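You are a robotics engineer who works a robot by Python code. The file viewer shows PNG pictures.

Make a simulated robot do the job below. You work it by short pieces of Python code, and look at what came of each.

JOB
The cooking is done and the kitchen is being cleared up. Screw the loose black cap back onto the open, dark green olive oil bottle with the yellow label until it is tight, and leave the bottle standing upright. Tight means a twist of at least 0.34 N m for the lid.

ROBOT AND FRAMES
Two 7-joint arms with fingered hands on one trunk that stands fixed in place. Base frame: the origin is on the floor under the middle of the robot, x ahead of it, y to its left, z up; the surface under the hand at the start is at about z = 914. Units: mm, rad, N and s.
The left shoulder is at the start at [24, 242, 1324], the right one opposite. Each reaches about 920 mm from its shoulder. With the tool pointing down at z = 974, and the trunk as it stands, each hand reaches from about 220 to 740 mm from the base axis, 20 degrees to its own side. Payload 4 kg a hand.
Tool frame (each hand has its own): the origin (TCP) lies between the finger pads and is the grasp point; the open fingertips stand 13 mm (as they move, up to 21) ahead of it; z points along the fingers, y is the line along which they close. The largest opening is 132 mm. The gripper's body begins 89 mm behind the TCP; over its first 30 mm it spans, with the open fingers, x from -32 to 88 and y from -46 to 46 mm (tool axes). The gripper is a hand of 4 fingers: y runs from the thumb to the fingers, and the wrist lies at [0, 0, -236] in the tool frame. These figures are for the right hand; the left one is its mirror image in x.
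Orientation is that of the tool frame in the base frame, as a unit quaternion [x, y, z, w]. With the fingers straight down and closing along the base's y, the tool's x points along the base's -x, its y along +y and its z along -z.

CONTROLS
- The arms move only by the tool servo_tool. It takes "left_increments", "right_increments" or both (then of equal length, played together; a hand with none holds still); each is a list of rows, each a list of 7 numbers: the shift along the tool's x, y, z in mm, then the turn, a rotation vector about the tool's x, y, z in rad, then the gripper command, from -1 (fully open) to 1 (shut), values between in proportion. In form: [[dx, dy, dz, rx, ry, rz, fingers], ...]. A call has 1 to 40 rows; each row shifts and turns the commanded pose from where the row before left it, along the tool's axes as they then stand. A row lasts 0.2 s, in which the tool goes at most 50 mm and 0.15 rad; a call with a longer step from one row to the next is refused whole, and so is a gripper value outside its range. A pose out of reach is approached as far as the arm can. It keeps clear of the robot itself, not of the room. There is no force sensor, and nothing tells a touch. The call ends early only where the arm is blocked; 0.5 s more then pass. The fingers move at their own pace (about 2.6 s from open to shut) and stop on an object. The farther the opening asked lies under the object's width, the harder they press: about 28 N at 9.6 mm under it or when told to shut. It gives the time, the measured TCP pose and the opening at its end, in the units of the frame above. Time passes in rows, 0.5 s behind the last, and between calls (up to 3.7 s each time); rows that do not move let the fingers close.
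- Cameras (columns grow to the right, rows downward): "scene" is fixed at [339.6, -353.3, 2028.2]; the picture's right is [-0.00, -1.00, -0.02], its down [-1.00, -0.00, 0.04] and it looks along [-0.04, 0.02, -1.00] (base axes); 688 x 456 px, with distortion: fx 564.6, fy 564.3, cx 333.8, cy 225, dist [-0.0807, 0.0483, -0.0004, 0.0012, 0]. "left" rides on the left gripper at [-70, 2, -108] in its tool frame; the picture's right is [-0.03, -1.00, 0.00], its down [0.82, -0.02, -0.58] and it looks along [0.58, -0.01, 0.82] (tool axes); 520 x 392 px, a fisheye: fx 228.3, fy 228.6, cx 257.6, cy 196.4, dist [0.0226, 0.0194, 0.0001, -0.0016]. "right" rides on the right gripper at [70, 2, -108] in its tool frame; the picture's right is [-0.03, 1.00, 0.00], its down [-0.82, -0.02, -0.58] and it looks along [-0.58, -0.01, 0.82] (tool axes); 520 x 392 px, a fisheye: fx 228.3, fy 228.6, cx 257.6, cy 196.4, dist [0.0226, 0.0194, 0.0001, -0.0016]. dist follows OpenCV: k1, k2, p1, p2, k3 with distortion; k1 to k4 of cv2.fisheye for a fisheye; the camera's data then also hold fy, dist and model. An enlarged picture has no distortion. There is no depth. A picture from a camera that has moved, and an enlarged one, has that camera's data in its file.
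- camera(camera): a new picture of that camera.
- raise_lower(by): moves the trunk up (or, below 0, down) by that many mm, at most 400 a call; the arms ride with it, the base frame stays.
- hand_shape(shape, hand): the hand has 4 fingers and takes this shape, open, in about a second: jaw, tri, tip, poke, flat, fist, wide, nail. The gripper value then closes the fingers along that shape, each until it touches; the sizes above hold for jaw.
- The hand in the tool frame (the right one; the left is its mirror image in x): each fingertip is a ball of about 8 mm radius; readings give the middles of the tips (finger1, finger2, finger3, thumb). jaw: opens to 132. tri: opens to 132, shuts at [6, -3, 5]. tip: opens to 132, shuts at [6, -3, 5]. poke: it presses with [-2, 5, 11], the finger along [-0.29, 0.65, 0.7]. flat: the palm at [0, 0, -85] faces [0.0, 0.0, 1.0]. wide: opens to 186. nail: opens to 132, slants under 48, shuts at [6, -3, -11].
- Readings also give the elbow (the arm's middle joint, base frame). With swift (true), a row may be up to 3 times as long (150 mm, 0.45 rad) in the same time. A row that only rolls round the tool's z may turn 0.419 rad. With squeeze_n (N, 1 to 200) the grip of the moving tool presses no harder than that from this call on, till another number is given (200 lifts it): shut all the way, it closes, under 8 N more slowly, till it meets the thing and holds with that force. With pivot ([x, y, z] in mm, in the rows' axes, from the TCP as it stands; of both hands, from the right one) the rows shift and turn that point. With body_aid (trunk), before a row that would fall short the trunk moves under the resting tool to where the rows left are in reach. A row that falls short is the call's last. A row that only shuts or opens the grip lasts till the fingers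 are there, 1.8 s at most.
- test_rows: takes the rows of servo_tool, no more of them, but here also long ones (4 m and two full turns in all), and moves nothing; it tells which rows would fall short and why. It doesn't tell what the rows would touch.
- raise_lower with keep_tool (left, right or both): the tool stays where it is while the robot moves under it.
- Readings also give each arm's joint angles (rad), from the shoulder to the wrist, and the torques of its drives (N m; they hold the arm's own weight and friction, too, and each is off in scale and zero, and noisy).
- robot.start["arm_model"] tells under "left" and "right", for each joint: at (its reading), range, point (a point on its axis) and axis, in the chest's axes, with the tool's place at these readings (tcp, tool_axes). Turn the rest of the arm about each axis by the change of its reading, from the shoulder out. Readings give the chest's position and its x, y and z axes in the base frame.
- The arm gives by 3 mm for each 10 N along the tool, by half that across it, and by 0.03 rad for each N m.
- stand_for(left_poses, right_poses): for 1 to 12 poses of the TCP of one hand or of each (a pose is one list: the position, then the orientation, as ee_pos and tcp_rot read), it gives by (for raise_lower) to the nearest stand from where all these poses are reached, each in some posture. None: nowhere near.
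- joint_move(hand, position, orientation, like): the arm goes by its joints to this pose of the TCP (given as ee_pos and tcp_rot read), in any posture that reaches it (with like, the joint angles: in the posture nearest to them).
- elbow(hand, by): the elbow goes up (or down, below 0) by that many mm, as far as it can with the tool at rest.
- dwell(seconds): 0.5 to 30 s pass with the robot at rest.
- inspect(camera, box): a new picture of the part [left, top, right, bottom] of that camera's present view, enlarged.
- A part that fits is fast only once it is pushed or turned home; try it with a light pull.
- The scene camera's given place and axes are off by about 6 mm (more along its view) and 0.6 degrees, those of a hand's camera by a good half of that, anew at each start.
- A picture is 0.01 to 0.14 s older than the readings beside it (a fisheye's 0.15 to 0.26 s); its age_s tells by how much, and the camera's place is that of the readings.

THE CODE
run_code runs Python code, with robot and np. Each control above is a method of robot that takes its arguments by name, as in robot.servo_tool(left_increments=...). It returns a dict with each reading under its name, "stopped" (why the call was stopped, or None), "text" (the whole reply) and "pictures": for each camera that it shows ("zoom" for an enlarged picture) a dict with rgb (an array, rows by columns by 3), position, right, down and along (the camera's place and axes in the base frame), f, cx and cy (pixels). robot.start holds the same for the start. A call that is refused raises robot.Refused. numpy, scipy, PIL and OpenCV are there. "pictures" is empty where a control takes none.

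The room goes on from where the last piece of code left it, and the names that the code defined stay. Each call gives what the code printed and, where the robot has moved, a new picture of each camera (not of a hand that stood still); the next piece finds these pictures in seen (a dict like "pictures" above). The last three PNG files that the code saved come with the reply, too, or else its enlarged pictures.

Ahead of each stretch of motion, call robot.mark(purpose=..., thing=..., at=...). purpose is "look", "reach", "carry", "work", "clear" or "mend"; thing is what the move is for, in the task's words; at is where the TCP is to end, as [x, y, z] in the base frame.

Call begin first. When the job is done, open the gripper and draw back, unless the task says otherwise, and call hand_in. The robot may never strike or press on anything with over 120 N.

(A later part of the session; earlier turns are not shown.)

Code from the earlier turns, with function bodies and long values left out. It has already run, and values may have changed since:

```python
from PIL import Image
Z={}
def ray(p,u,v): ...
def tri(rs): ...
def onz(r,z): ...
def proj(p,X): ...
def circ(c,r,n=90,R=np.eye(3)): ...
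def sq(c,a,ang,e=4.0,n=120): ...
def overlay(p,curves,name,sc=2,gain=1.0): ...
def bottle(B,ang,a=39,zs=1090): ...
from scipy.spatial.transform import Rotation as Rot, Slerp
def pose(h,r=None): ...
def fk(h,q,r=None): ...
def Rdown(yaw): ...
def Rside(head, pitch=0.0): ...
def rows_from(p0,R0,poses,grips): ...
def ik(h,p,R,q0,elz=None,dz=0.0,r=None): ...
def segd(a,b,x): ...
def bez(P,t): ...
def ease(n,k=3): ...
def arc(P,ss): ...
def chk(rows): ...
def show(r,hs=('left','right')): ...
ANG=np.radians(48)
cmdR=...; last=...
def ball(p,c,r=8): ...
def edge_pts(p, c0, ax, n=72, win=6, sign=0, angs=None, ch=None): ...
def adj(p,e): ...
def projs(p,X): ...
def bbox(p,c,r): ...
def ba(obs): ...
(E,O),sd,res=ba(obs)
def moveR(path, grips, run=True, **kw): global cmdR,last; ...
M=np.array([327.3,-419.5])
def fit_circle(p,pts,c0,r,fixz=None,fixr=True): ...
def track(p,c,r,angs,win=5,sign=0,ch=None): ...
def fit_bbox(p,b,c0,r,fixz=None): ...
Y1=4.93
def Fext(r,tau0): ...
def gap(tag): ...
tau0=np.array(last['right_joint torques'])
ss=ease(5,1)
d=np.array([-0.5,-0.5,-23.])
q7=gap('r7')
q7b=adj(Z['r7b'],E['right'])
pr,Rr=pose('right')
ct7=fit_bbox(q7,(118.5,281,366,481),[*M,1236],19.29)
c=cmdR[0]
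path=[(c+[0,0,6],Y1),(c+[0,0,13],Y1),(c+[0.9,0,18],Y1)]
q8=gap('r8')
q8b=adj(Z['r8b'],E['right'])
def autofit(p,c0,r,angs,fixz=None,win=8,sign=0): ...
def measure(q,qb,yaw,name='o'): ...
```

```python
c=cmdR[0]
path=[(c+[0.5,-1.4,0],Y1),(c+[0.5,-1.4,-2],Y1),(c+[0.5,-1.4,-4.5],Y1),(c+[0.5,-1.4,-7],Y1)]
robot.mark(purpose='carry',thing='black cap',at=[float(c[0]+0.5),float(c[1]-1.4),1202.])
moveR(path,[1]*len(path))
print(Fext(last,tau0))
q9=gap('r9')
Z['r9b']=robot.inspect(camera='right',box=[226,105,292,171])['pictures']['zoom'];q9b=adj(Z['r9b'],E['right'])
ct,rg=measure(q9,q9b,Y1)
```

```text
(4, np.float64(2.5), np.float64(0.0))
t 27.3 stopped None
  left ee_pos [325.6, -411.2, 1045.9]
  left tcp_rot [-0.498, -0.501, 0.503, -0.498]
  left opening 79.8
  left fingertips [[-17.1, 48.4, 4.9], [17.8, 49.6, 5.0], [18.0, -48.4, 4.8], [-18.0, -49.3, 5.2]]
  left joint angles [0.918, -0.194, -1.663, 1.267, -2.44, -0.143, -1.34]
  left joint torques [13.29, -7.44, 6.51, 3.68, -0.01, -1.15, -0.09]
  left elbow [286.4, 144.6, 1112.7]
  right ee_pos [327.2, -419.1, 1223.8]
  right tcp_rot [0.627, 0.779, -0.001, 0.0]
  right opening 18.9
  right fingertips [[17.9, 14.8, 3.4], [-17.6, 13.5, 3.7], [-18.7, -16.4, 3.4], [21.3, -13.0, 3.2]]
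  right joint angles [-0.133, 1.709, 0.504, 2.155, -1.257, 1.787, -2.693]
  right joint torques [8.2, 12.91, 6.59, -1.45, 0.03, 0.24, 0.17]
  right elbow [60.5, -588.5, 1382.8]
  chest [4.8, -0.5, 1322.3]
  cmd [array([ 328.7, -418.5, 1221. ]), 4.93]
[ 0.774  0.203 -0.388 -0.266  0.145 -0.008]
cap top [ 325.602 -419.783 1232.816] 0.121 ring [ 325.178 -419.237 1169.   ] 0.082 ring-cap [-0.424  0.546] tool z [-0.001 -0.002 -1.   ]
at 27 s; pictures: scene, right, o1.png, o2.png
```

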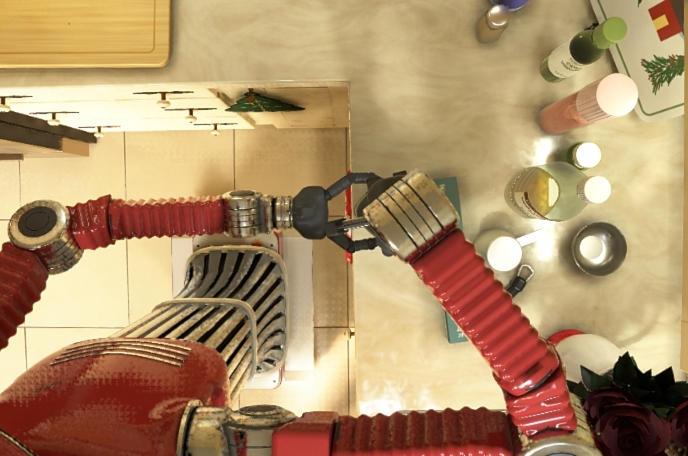

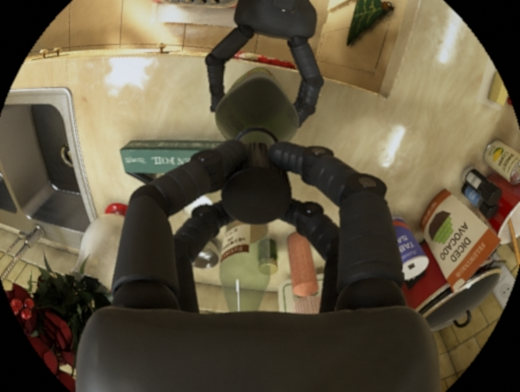

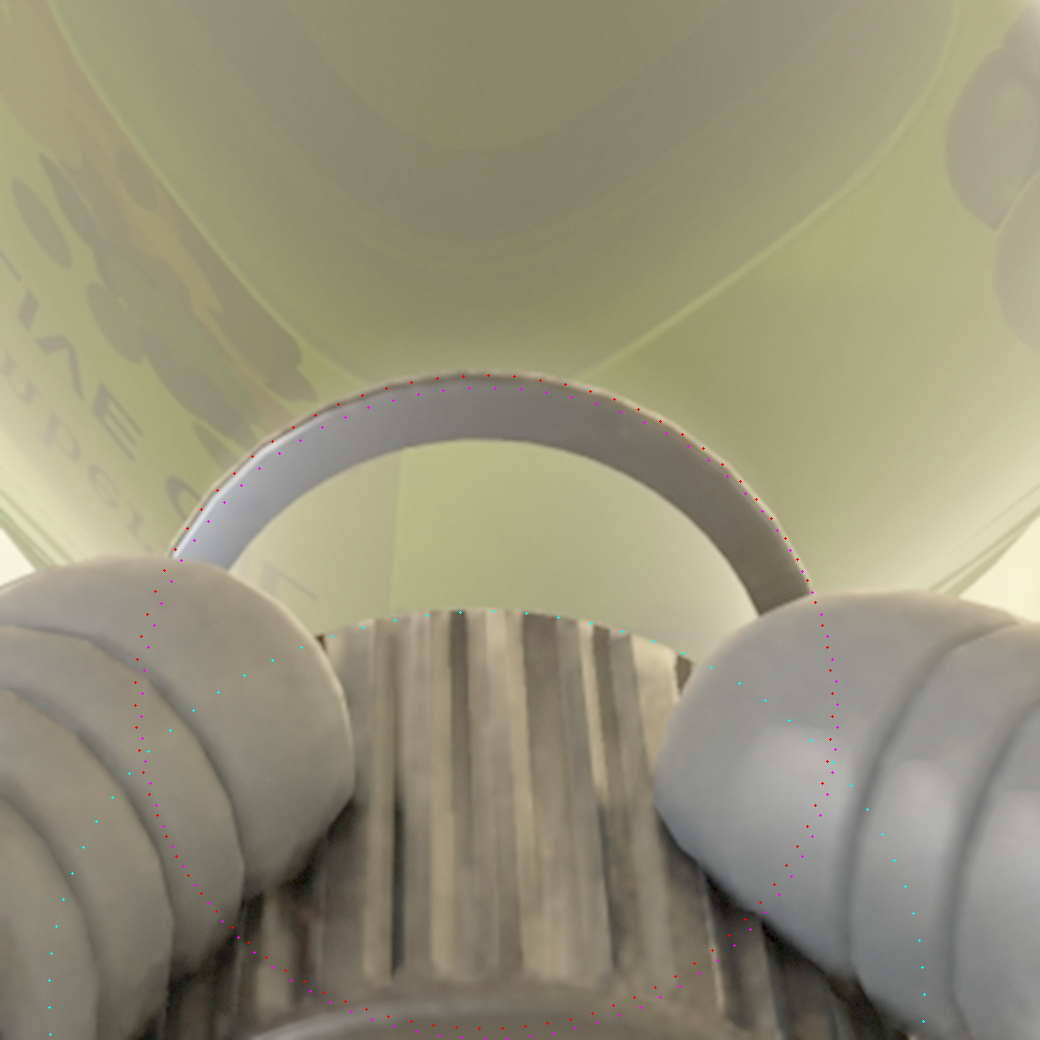

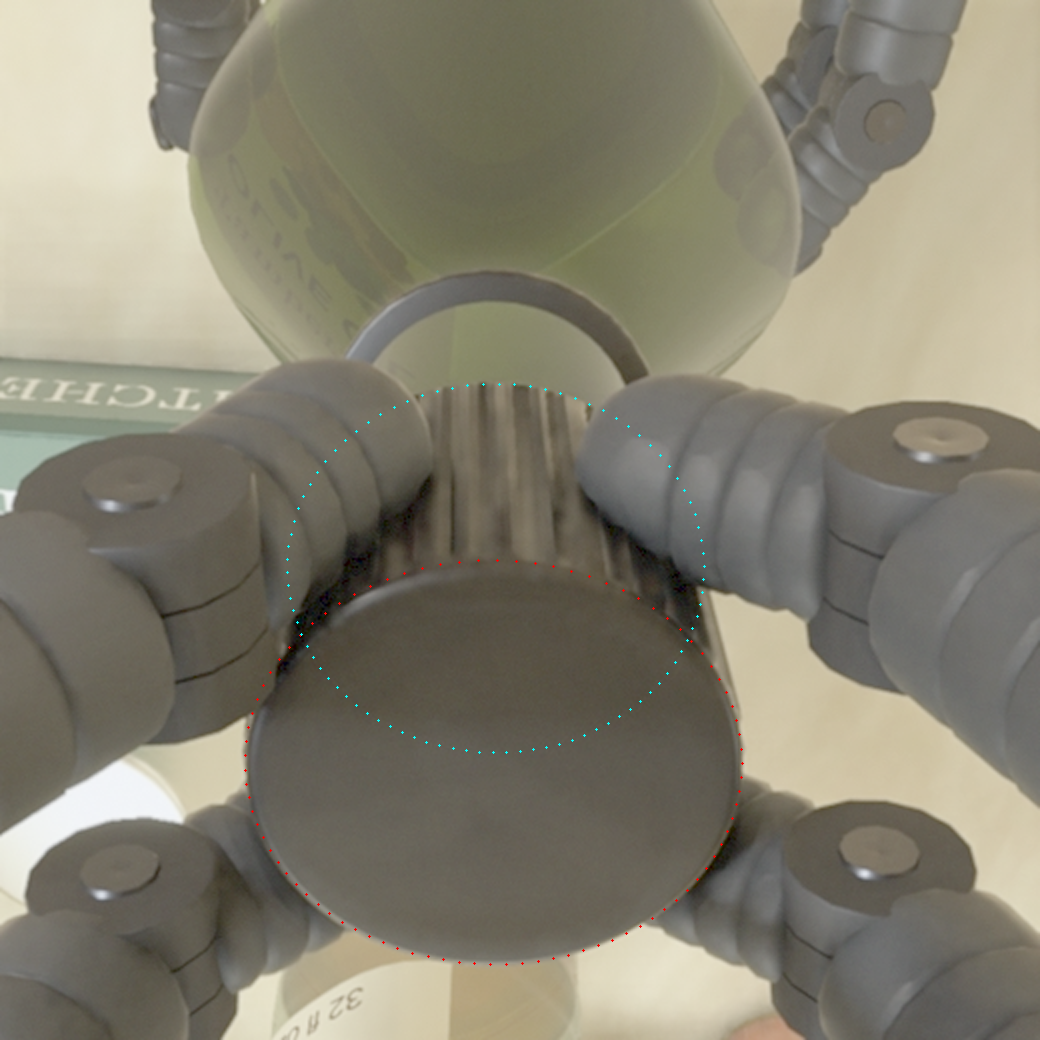

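```python
robot.mark(purpose='carry',thing='black cap',at=[328.,-418.5,1200.])
for step in (9,7,5,4,3):
    c=cmdR[0];n=3 if step>5 else 2
    path=[(c+[0,0,-step*(i+1)/n],Y1) for i in range(n)]
    moveR(path,[1]*n)
    F=Fext(last,tau0);lag=last['right_ee_pos'][2]-cmdR[0][2]
    print('F',F,'lag',lag)
    if F[2]<-5 or lag>4.5 or last['stopped']: break
q10=gap('r10')
```

```text
(3, np.float64(3.0), np.float64(0.0))
t 28.1 stopped None
  left ee_pos [325.6, -411.2, 1045.9]
  left tcp_rot [-0.498, -0.501, 0.502, -0.499]
  left opening 79.8
  left fingertips [[-17.1, 48.4, 4.9], [17.8, 49.6, 5.0], [18.0, -48.4, 4.8], [-18.0, -49.3, 5.2]]
  left joint angles [0.918, -0.194, -1.663, 1.267, -2.44, -0.143, -1.34]
  left joint torques [12.94, -7.49, 6.55, 4.34, -0.03, -1.17, 0.0]
  left elbow [286.4, 144.6, 1112.7]
  right ee_pos [328.9, -418.8, 1213.4]
  right tcp_rot [0.627, 0.779, -0.001, 0.0]
  right opening 18.9
  right fingertips [[17.9, 14.8, 3.4], [-17.6, 13.5, 3.7], [-18.7, -16.4, 3.4], [21.3, -13.0, 3.2]]
  right joint angles [-0.14, 1.695, 0.494, 2.166, -1.276, 1.778, -2.691]
  right joint torques [7.37, 12.81, 6.63, -1.6, -0.16, 0.09, 0.17]
  right elbow [57.9, -590.0, 1379.4]
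  chest [4.8, -0.5, 1322.3]
  cmd [array([ 328.7, -418.5, 1212. ]), 4.93]
F [ 3.833  1.037 -1.65  -0.435  0.574  0.023] lag 1.400000000000091
(3, np.float64(2.3), np.float64(0.0))
t 29.1 stopped None
  left ee_pos [325.6, -411.3, 1045.9]
  left tcp_rot [-0.499, -0.501, 0.502, -0.499]
  left opening 79.8
  left fingertips [[-17.1, 48.4, 4.9], [17.8, 49.6, 5.0], [18.0, -48.4, 4.8], [-18.0, -49.3, 5.2]]
  left joint angles [0.918, -0.194, -1.663, 1.267, -2.44, -0.143, -1.34]
  left joint torques [12.21, -6.74, 6.39, 4.65, -0.02, -0.98, -0.13]
  left elbow [286.4, 144.6, 1112.7]
  right ee_pos [328.1, -419.2, 1206.2]
  right tcp_rot [0.627, 0.779, -0.001, 0.0]
  right opening 18.9
  right fingertips [[17.9, 14.8, 3.4], [-17.6, 13.5, 3.7], [-18.7, -16.4, 3.4], [21.3, -13.0, 3.2]]
  right joint angles [-0.143, 1.681, 0.483, 2.178, -1.293, 1.773, -2.688]
  right joint torques [8.1, 13.02, 6.73, -1.21, 0.17, 0.3, 0.08]
  right elbow [60.7, -592.4, 1370.1]
  chest [4.8, -0.6, 1322.3]
  cmd [array([ 328.7, -418.5, 1205. ]), 4.93]
F [ 0.96   1.061 -0.032 -0.38   0.295  0.093] lag 1.2000000000000455
(2, np.float64(2.5), np.float64(0.0))
t 29.8 stopped None
  left ee_pos [325.4, -411.4, 1045.9]
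  left tcp_rot [-0.498, -0.501, 0.502, -0.499]
  left opening 79.9
  left fingertips [[-17.1, 48.4, 4.9], [17.8, 49.6, 5.0], [18.0, -48.4, 4.8], [-18.0, -49.3, 5.2]]
  left joint angles [0.918, -0.194, -1.663, 1.267, -2.44, -0.143, -1.34]
  left joint torques [13.1, -6.76, 6.95, 3.54, 0.08, -0.99, 0.11]
  left elbow [286.4, 144.6, 1112.7]
  right ee_pos [327.7, -417.7, 1202.1]
  right tcp_rot [0.627, 0.779, -0.001, 0.0]
  right opening 18.9
  right fingertips [[17.9, 14.8, 3.4], [-17.6, 13.5, 3.7], [-18.7, -16.4, 3.4], [21.3, -13.0, 3.2]]
  right joint angles [-0.145, 1.67, 0.476, 2.183, -1.306, 1.77, -2.688]
  right joint torques [6.89, 13.43, 6.3, -1.04, 0.03, 0.4, 0.21]
  right elbow [57.9, -593.5, 1367.6]
  chest [4.9, -0.6, 1322.2]
  cmd [array([ 328.7, -418.5, 1200. ]), 4.93]
F [ 5.532  4.206 -1.428 -1.217  1.343 -0.019] lag 2.099999999999909
(2, np.float64(2.0), np.float64(0.0))
t 30.7 stopped None
  left ee_pos [325.3, -411.3, 1045.9]
  left tcp_rot [0.497, 0.502, -0.501, 0.5]
  left opening 79.9
  left fingertips [[-17.1, 48.4, 4.9], [17.8, 49.6, 5.0], [18.0, -48.4, 4.8], [-18.0, -49.3, 5.2]]
  left joint angles [0.92, -0.195, -1.663, 1.265, -2.44, -0.143, -1.339]
  left joint torques [13.43, -6.46, 6.39, 3.81, -0.01, -1.12, -0.01]
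  left elbow [286.4, 144.6, 1112.7]
  right ee_pos [326.5, -418.5, 1199.1]
  right tcp_rot [0.626, 0.779, 0.002, 0.003]
  right opening 18.9
  right fingertips [[17.9, 14.8, 3.4], [-17.6, 13.5, 3.7], [-18.7, -16.4, 3.4], [21.3, -13.0, 3.2]]
  right joint angles [-0.143, 1.66, 0.476, 2.19, -1.318, 1.77, -2.686]
  right joint torques [6.44, 12.08, 5.52, -1.35, -0.16, 0.78, 0.13]
  right elbow [60.1, -591.0, 1361.6]
  chest [4.6, -0.2, 1322.3]
  cmd [array([ 328.7, -418.5, 1196. ]), 4.93]
F [-0.546 -2.096 -4.8   -0.142  0.069  0.058] lag 3.099999999999909
(2, np.float64(1.5), np.float64(0.0))
t 31.2 stopped None
  left ee_pos [325.2, -411.1, 1045.9]
  left tcp_rot [-0.498, -0.501, 0.502, -0.499]
  left opening 79.9
  left fingertips [[-17.1, 48.4, 4.9], [17.8, 49.6, 5.0], [18.0, -48.4, 4.8], [-18.0, -49.3, 5.2]]
  left joint angles [0.92, -0.195, -1.665, 1.264, -2.44, -0.145, -1.339]
  left joint torques [14.04, -6.66, 5.67, 3.84, 0.0, -1.41, -0.03]
  left elbow [291.0, 141.7, 1111.8]
  right ee_pos [326.4, -418.2, 1198.9]
  right tcp_rot [0.626, 0.779, 0.002, 0.005]
  right opening 18.9
  right fingertips [[17.9, 14.8, 3.4], [-17.6, 13.5, 3.7], [-18.7, -16.4, 3.4], [21.3, -13.0, 3.2]]
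  right joint angles [-0.143, 1.658, 0.476, 2.19, -1.319, 1.77, -2.686]
  right joint torques [4.21, 11.04, 3.13, -0.38, -0.26, 0.65, 0.21]
  right elbow [60.1, -591.0, 1361.6]
  chest [3.5, 1.9, 1322.3]
  cmd [array([ 328.7, -418.5, 1193. ]), 4.93]
F [  0.082  -0.079 -12.815  -0.629   0.057  -0.033] lag 5.900000000000091
at 31 s; pictures: scene, right, 138_zoom.png
```

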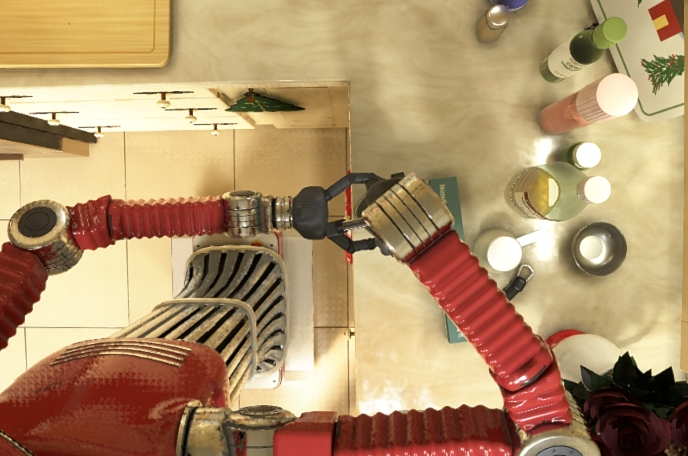

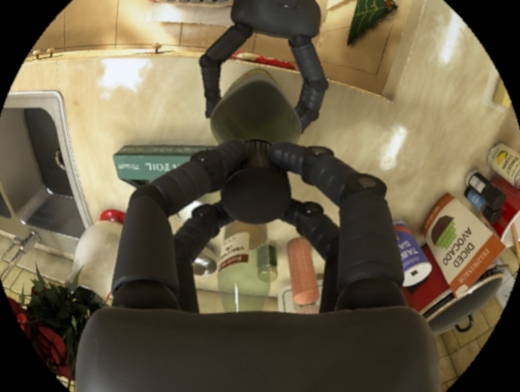

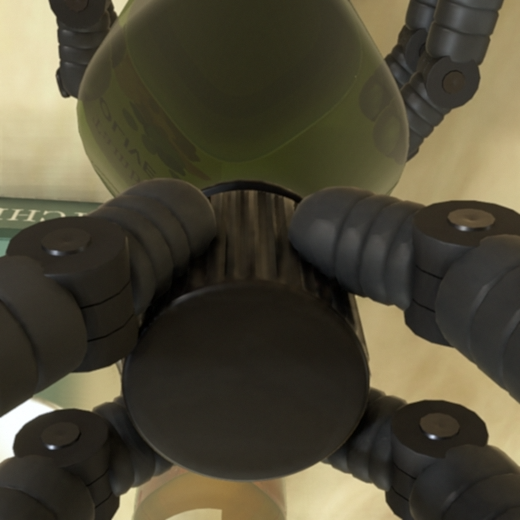

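```python
def yaw_of(r,ref):
    R=Rot.from_quat(r['right_tcp_rot']);x=R.apply([-1,0,0]);a=np.arctan2(x[1],x[0])
    return ref+(a-ref+np.pi)%(2*np.pi)-np.pi
LOG=[]
def turn(a,step=0.2,g=1):
    global last,cmdR
    n=int(np.ceil(abs(a)/step-1e-9))
    last=robot.servo_tool(right_increments=[[0,0,0,0,0,a/n,g]]*n);cmdR=[cmdR[0],cmdR[1]-a]
    F=Fext(last,tau0);y=yaw_of(last,cmdR[1])
    LOG.append(dict(last))
    print('turned %.2f lag %.3f q7 %.3f tau7 %.2f Fz %.1f'%(Y1-cmdR[1],y-cmdR[1],last['right_joint angles'][6],last['right_joint torques'][6],F[2]),last['right_ee_pos'],last['right_opening'],last['right_fingertips'],last['stopped'])
    print('     left',last['left_ee_pos'],last['left_tcp_rot'],last['left_opening'],last['left_joint torques'])
    return last['right_joint torques'][6],y-cmdR[1]
print('lag0',yaw_of(last,Y1)-Y1)
robot.mark(purpose='work',thing='black cap',at=[328.,-418.5,1196.])
for a in (2.0,1.4):
    tq,lag=turn(a)
    if tq>0.4 or last['stopped']: break
q11=gap('r11')
```

```text
lag0 -0.0006970980911038538
turned 2.00 lag 0.001 q7 -0.688 tau7 0.21 Fz -11.3 [324.8, -417.4, 1199.3] 18.8 [[17.9, 14.8, 3.4], [-17.6, 13.5, 3.7], [-18.7, -16.4, 3.4], [21.3, -13.0, 3.2]] None
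     left [325.7, -410.7, 1045.9] [-0.498, -0.501, 0.502, -0.499] 79.8 [12.44, -8.91, 5.92, 5.1, -0.04, -1.57, -0.16]
turned 3.40 lag 0.001 q7 0.703 tau7 0.20 Fz -6.6 [326.2, -418.6, 1197.9] 18.7 [[17.9, 14.8, 3.4], [-17.6, 13.5, 3.7], [-18.7, -16.4, 3.4], [21.3, -13.0, 3.2]] None
     left [326.0, -411.1, 1046.0] [0.497, 0.502, -0.502, 0.499] 79.8 [12.9, -9.67, 4.99, 5.86, -0.16, -1.79, 0.03]
at 36 s; pictures: scene, right, left, 142_zoom.png
```

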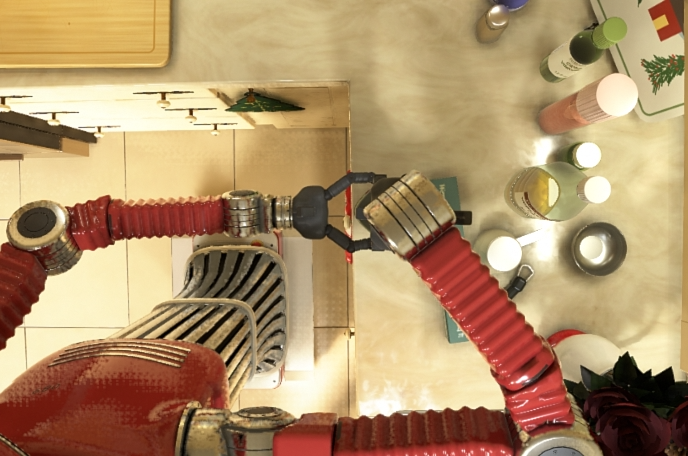

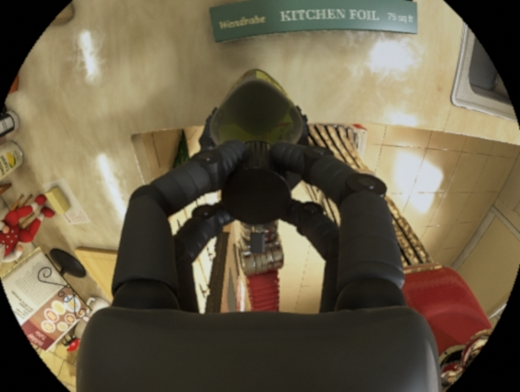

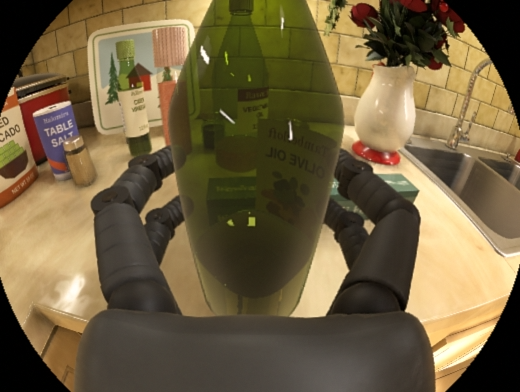

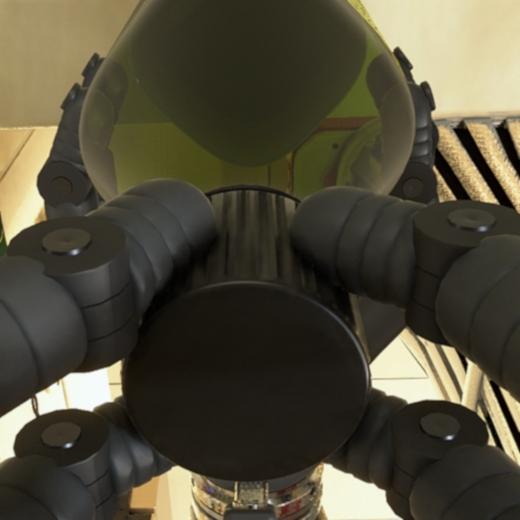

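```python
robot.mark(purpose='work',thing='black cap',at=[328.,-418.5,1196.])
for a in (0.8,0.4,0.4,0.3,0.3):
    tq,lag=turn(a)
    if tq>0.33 or lag>0.012 or last['stopped']: break
q12=gap('r12')
```

```text
turned 4.20 lag 0.006 q7 1.503 tau7 0.20 Fz -7.2 [326.0, -416.9, 1197.4] 18.7 [[17.9, 14.8, 3.4], [-17.6, 13.5, 3.7], [-18.7, -16.4, 3.4], [21.3, -13.0, 3.2]] None
     left [325.6, -411.3, 1046.0] [-0.498, -0.501, 0.502, -0.498] 79.8 [12.6, -8.42, 5.83, 5.09, -0.21, -1.66, 0.03]
turned 4.60 lag 0.014 q7 1.894 tau7 0.63 Fz -5.5 [327.0, -417.3, 1196.8] 18.7 [[17.9, 14.8, 3.4], [-17.6, 13.5, 3.7], [-18.7, -16.4, 3.4], [21.3, -13.0, 3.2]] None
     left [325.4, -411.0, 1046.0] [-0.501, -0.499, 0.505, -0.496] 79.9 [12.31, -8.72, 5.73, 5.47, -0.12, -1.58, -0.08]
at 38 s; pictures: scene, right, left, 146_zoom.png
```

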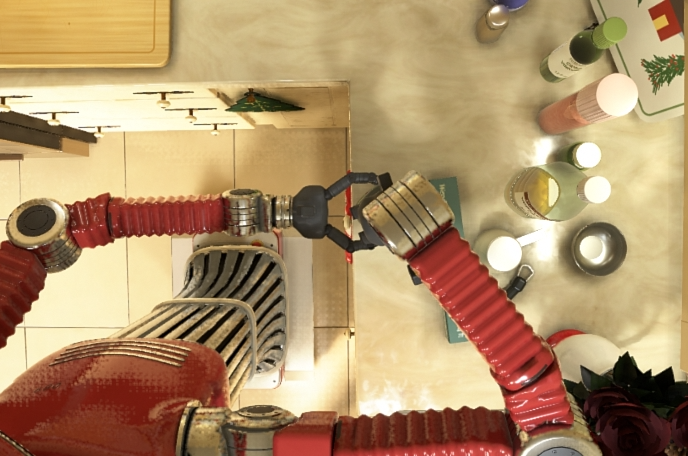

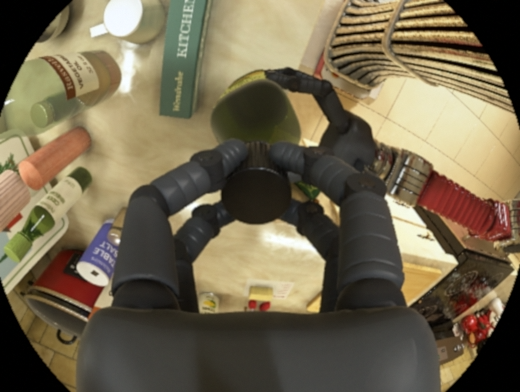

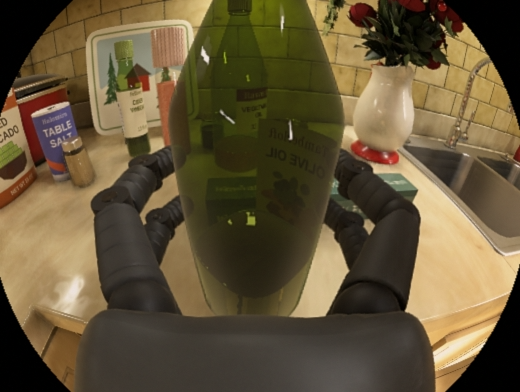

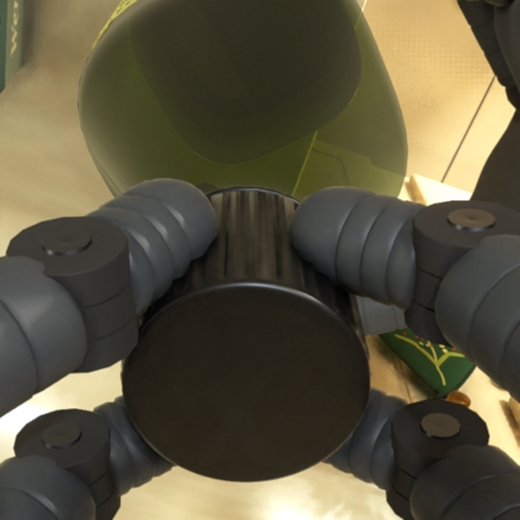

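```python
Lb=robot.inspect(camera='left',box=[150,20,370,240])['pictures']['zoom']
robot.mark(purpose='work',thing='black cap',at=[327.,-417.5,1196.])
tq,lag=turn(0.10)
q13=gap('r13')
La=robot.inspect(camera='left',box=[150,20,370,240])['pictures']['zoom']
Image.fromarray(np.hstack([Lb['rgb'],La['rgb']])).save('o1.png')
g=lambda p:np.clip(255*(p['rgb']/255.)**(1/2),0,255).astype(np.uint8)
Image.fromarray(np.hstack([g(Z['r11']),g(Z['r12']),g(Z['r13'])])).save('o2.png')
```

```text
turned 4.70 lag 0.025 q7 1.984 tau7 0.70 Fz -4.2 [326.6, -417.4, 1196.7] 18.7 [[17.9, 14.8, 3.4], [-17.6, 13.5, 3.7], [-18.7, -16.4, 3.4], [21.3, -13.0, 3.2]] None
     left [325.2, -411.1, 1046.0] [-0.501, -0.498, 0.506, -0.495] 79.9 [12.64, -7.56, 5.7, 5.19, 0.04, -1.49, 0.04]
at 38 s; pictures: scene, right, left, o1.png, o2.png
```

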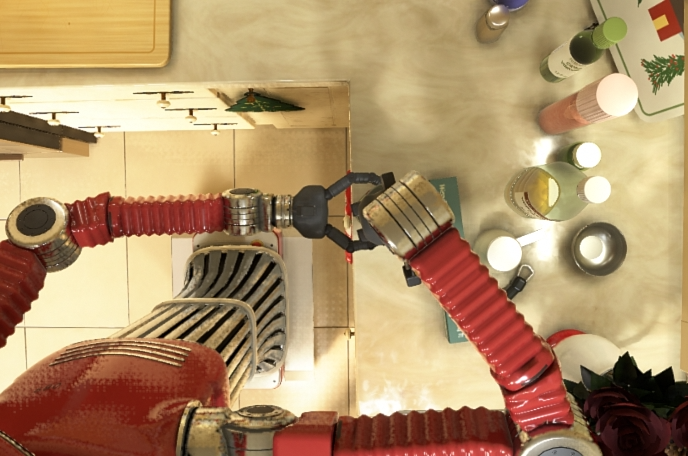

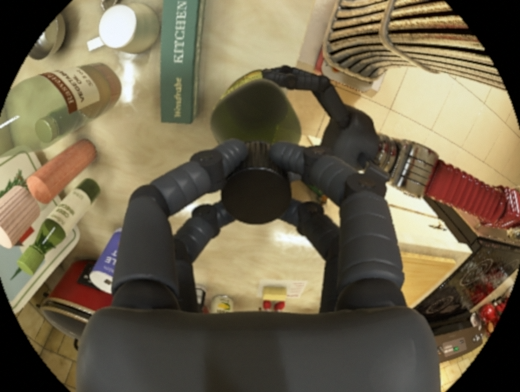

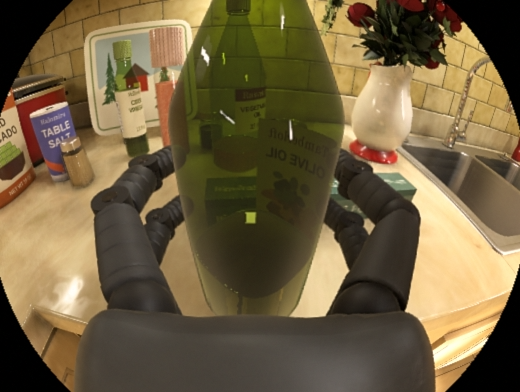

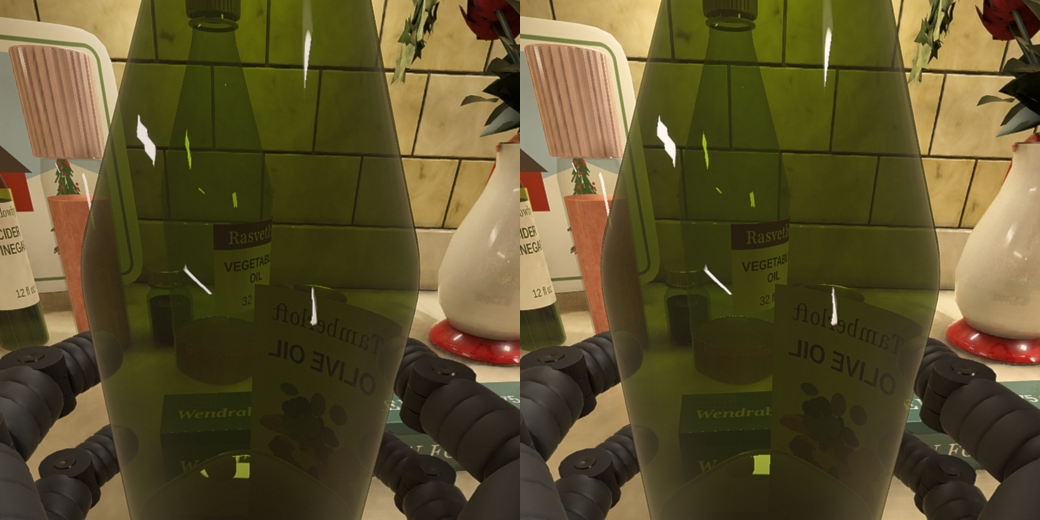

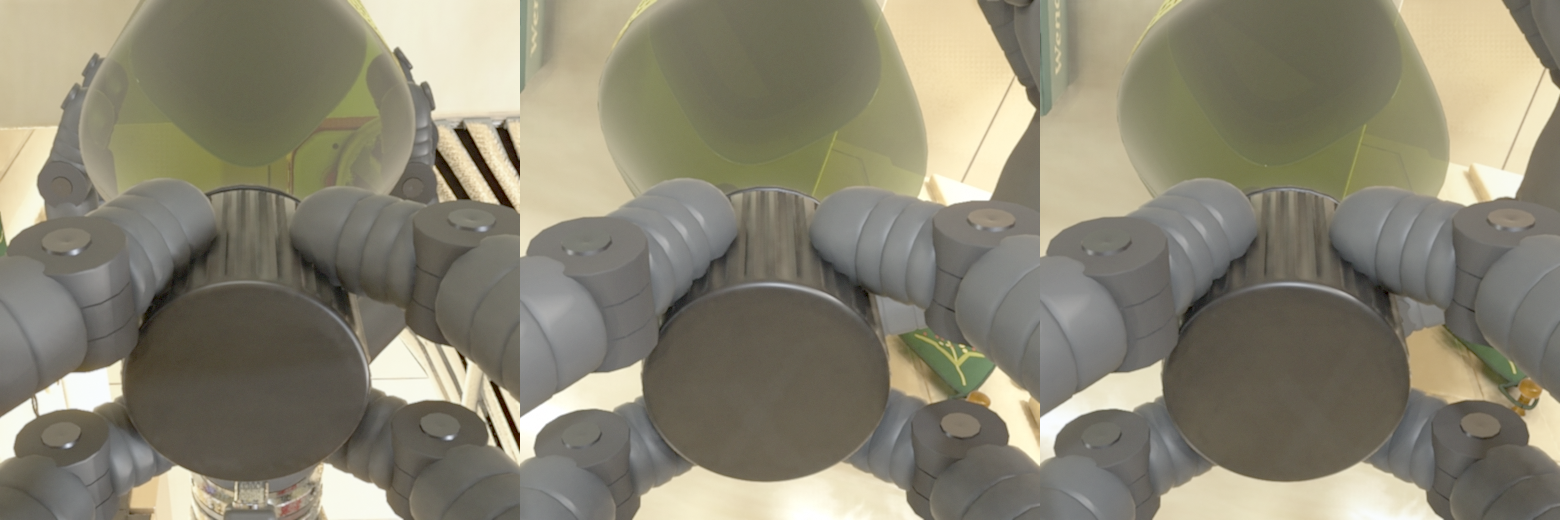

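```python
robot.mark(purpose='clear',thing='black cap',at=[328.,-418.5,1335.])
ss=ease(7,2);ds=np.diff(np.r_[0,ss])
rows=[[0,0,0,0,0,0,0.1]]+[[0,0,-140*d,0,0,0,g] for d,g in zip(ds,np.linspace(-0.1,-1,7))]
last=robot.servo_tool(right_increments=rows);show(last)
if not last['stopped'] and last['right_opening']>60:
    robot.mark(purpose='clear',thing='olive oil bottle',at=[327.,-272.,1045.])
    rows=[[0,0,0,0,0,0,-1]]+[[0,0,-140*d,0,0,0,-1] for d in ds]
    last=robot.servo_tool(left_increments=rows);show(last)
    Z['lf']=robot.inspect(camera='left',box=[120,0,400,280])['pictures']['zoom']
    Z['lf2']=robot.inspect(camera='left',box=[215,0,295,70])['pictures']['zoom']
    Z['rf']=robot.inspect(camera='right',box=[205,55,315,175])['pictures']['zoom']
```

```text
t 41.2 stopped None
  left ee_pos [326.1, -412.3, 1045.8]
  left tcp_rot [-0.498, -0.501, 0.502, -0.499]
  left opening 79.9
  left fingertips [[-17.1, 48.4, 4.9], [17.8, 49.6, 5.0], [18.0, -48.4, 4.8], [-17.9, -48.5, 4.9]]
  left joint angles [0.918, -0.194, -1.665, 1.265, -2.44, -0.145, -1.34]
  left joint torques [12.98, -5.43, 7.17, 3.03, 0.09, -0.9, -0.1]
  left elbow [290.3, 145.9, 1108.2]
  right ee_pos [328.2, -419.5, 1334.3]
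  right tcp_rot [-0.116, 0.993, 0.001, -0.002]
  right opening 112.6
  right fingertips [[18.8, 67.6, 6.6], [-17.9, 67.5, 5.0], [-18.2, -66.5, 6.0], [17.4, -68.1, 6.0]]
  right joint angles [0.012, 1.967, 0.49, 1.957, -1.0, 1.833, 1.901]
  right joint torques [6.96, 12.04, 6.36, -2.66, 0.02, 0.13, 0.18]
  right elbow [50.8, -562.0, 1471.7]
  chest [4.9, -0.2, 1322.1]
t 44.8 stopped None
  left ee_pos [326.2, -270.6, 1046.4]
  left tcp_rot [-0.498, -0.501, 0.502, -0.499]
  left opening 131.5
  left fingertips [[-18.4, 74.2, 6.3], [18.1, 73.3, 6.1], [17.7, -73.9, 5.2], [-18.5, -73.8, 5.5]]
  left joint angles [0.902, 0.213, -1.635, 1.707, -2.435, -0.099, -1.396]
  left joint torques [13.05, -3.11, 5.97, 3.93, -0.03, -1.18, 0.05]
  left elbow [297.1, 284.6, 1098.3]
  right ee_pos [328.3, -419.1, 1334.1]
  right tcp_rot [-0.116, 0.993, 0.0, -0.003]
  right opening 132.0
  right fingertips [[17.5, 74.0, 5.7], [-18.9, 74.2, 5.1], [-18.6, -74.4, 6.4], [18.0, -74.1, 4.7]]
  right joint angles [0.012, 1.965, 0.49, 1.958, -1.002, 1.833, 1.902]
  right joint torques [7.2, 12.79, 6.12, -2.99, 0.05, 0.15, 0.13]
  right elbow [49.8, -564.8, 1473.0]
  chest [5.0, 0.2, 1322.2]
at 45 s; pictures: scene, right, left, 155_zoom.png, 156_zoom.png, 157_zoom.png
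```

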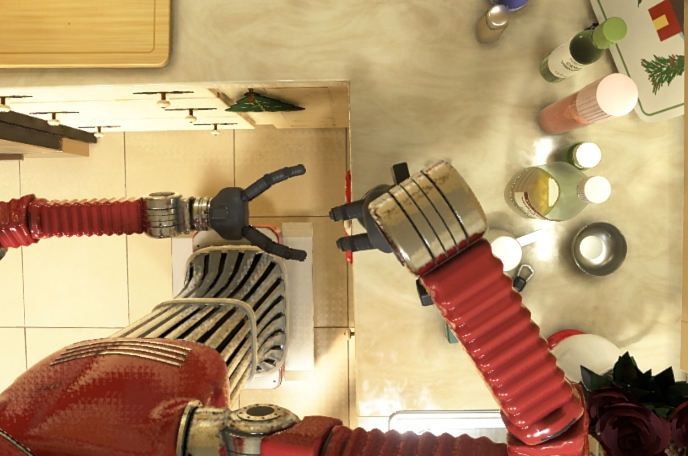

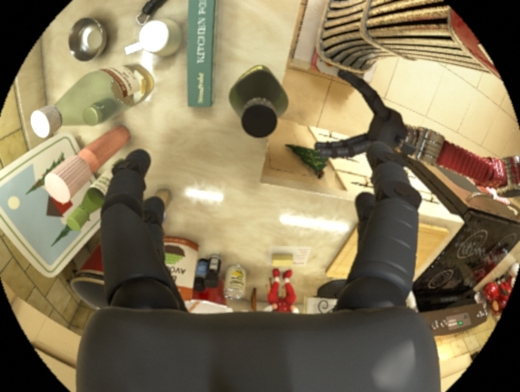

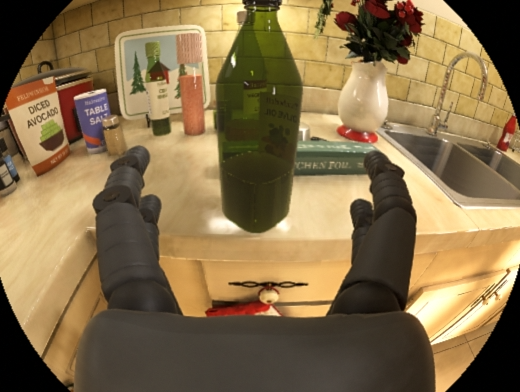

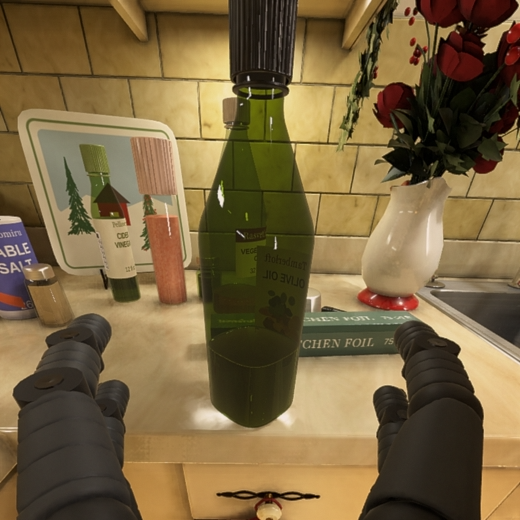

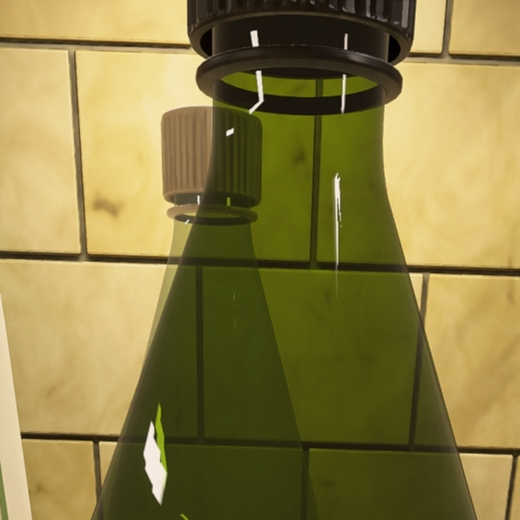

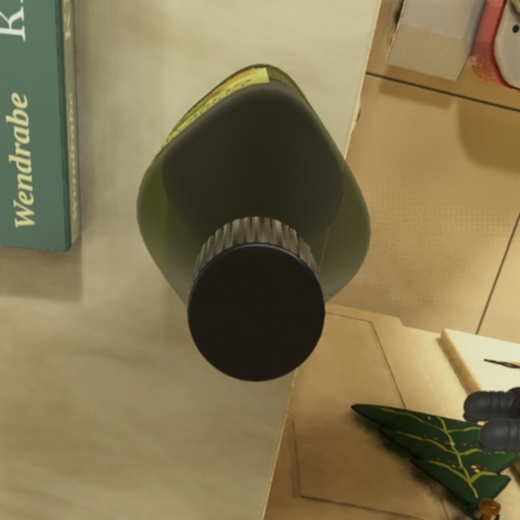

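```python
q=adj(Z['rf'],E['right'])
print('cap top',fit_bbox(q,(187.5,242.5,325.5,381),[*M,1206],19.29))
a=robot.start['pictures']['scene']['rgb'];b=robot.camera(camera='scene')['pictures']['scene']['rgb']
d=np.clip(np.abs(a.astype(int)-b.astype(int))*3,0,255).astype(np.uint8)
Image.fromarray(np.vstack([np.hstack([a,b]),np.hstack([d,((a.astype(int)+b)//2).astype(np.uint8)])])).save('o1.png')
overlay(adj(Z['lf'],E['left']),[sq([*M,1090],39.5,ANG),sq([*M,918],39.5,ANG),circ([*M,1169],18.3)],'o2.png',gain=1.5)
```

```text
cap top (array([ 326.876, -419.571, 1207.963]), array([ 0.4, -0.4, -0.4,  0.4]))
at 45 s; pictures: o1.png, o2.png
```

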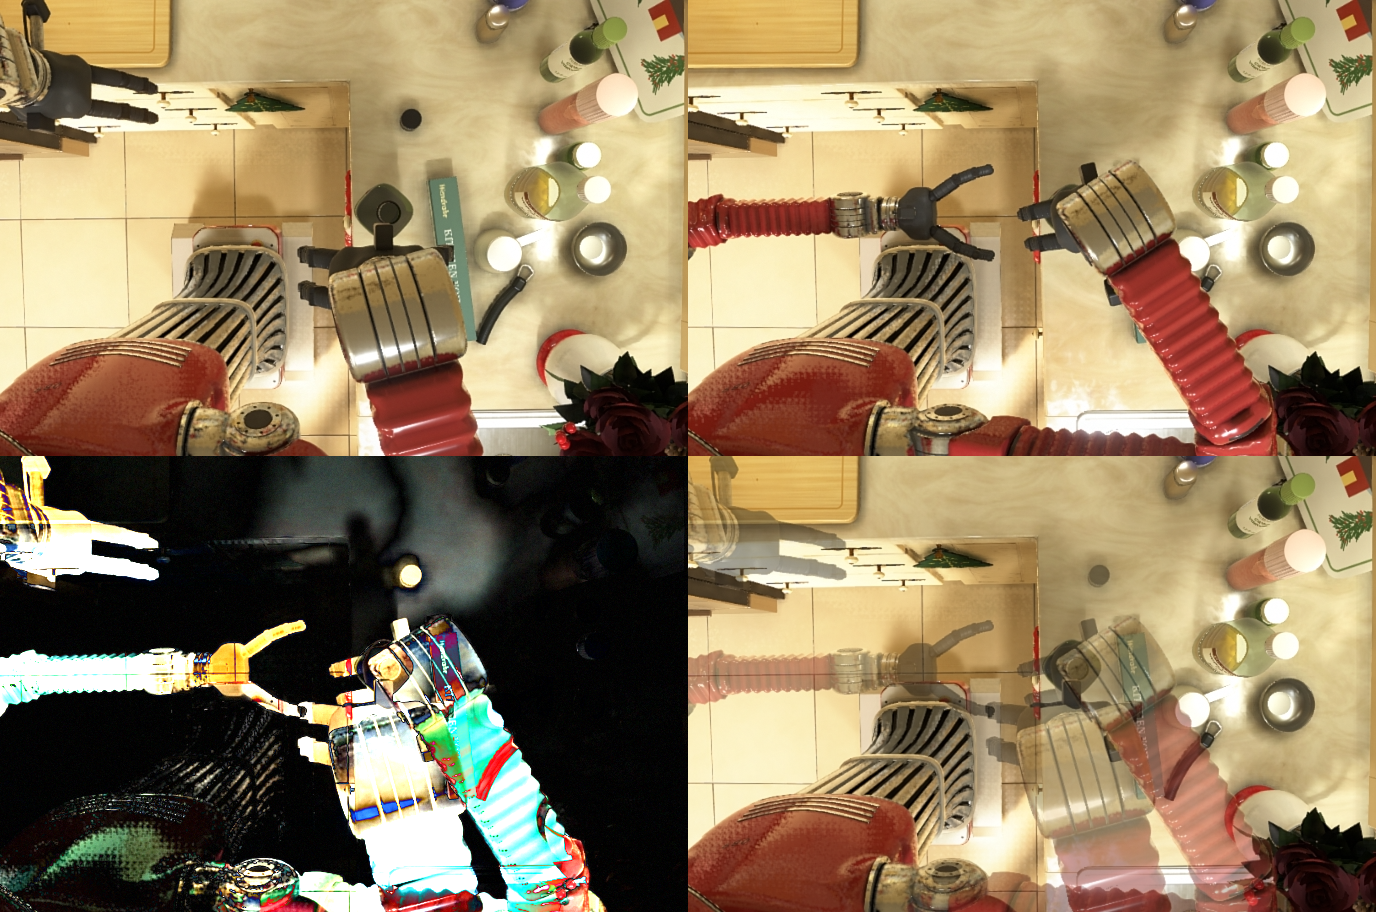

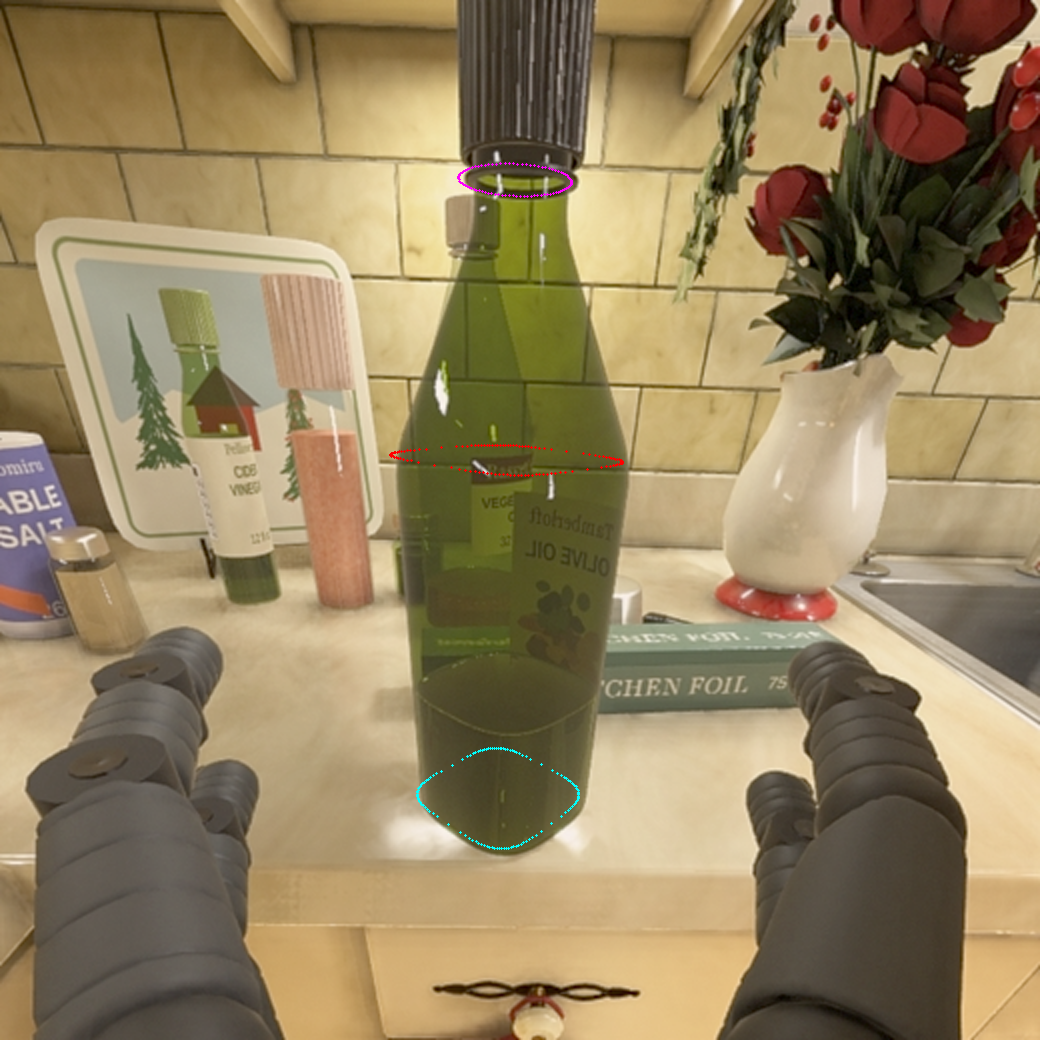

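Request:
hand_in()

```text
Handed in.
```

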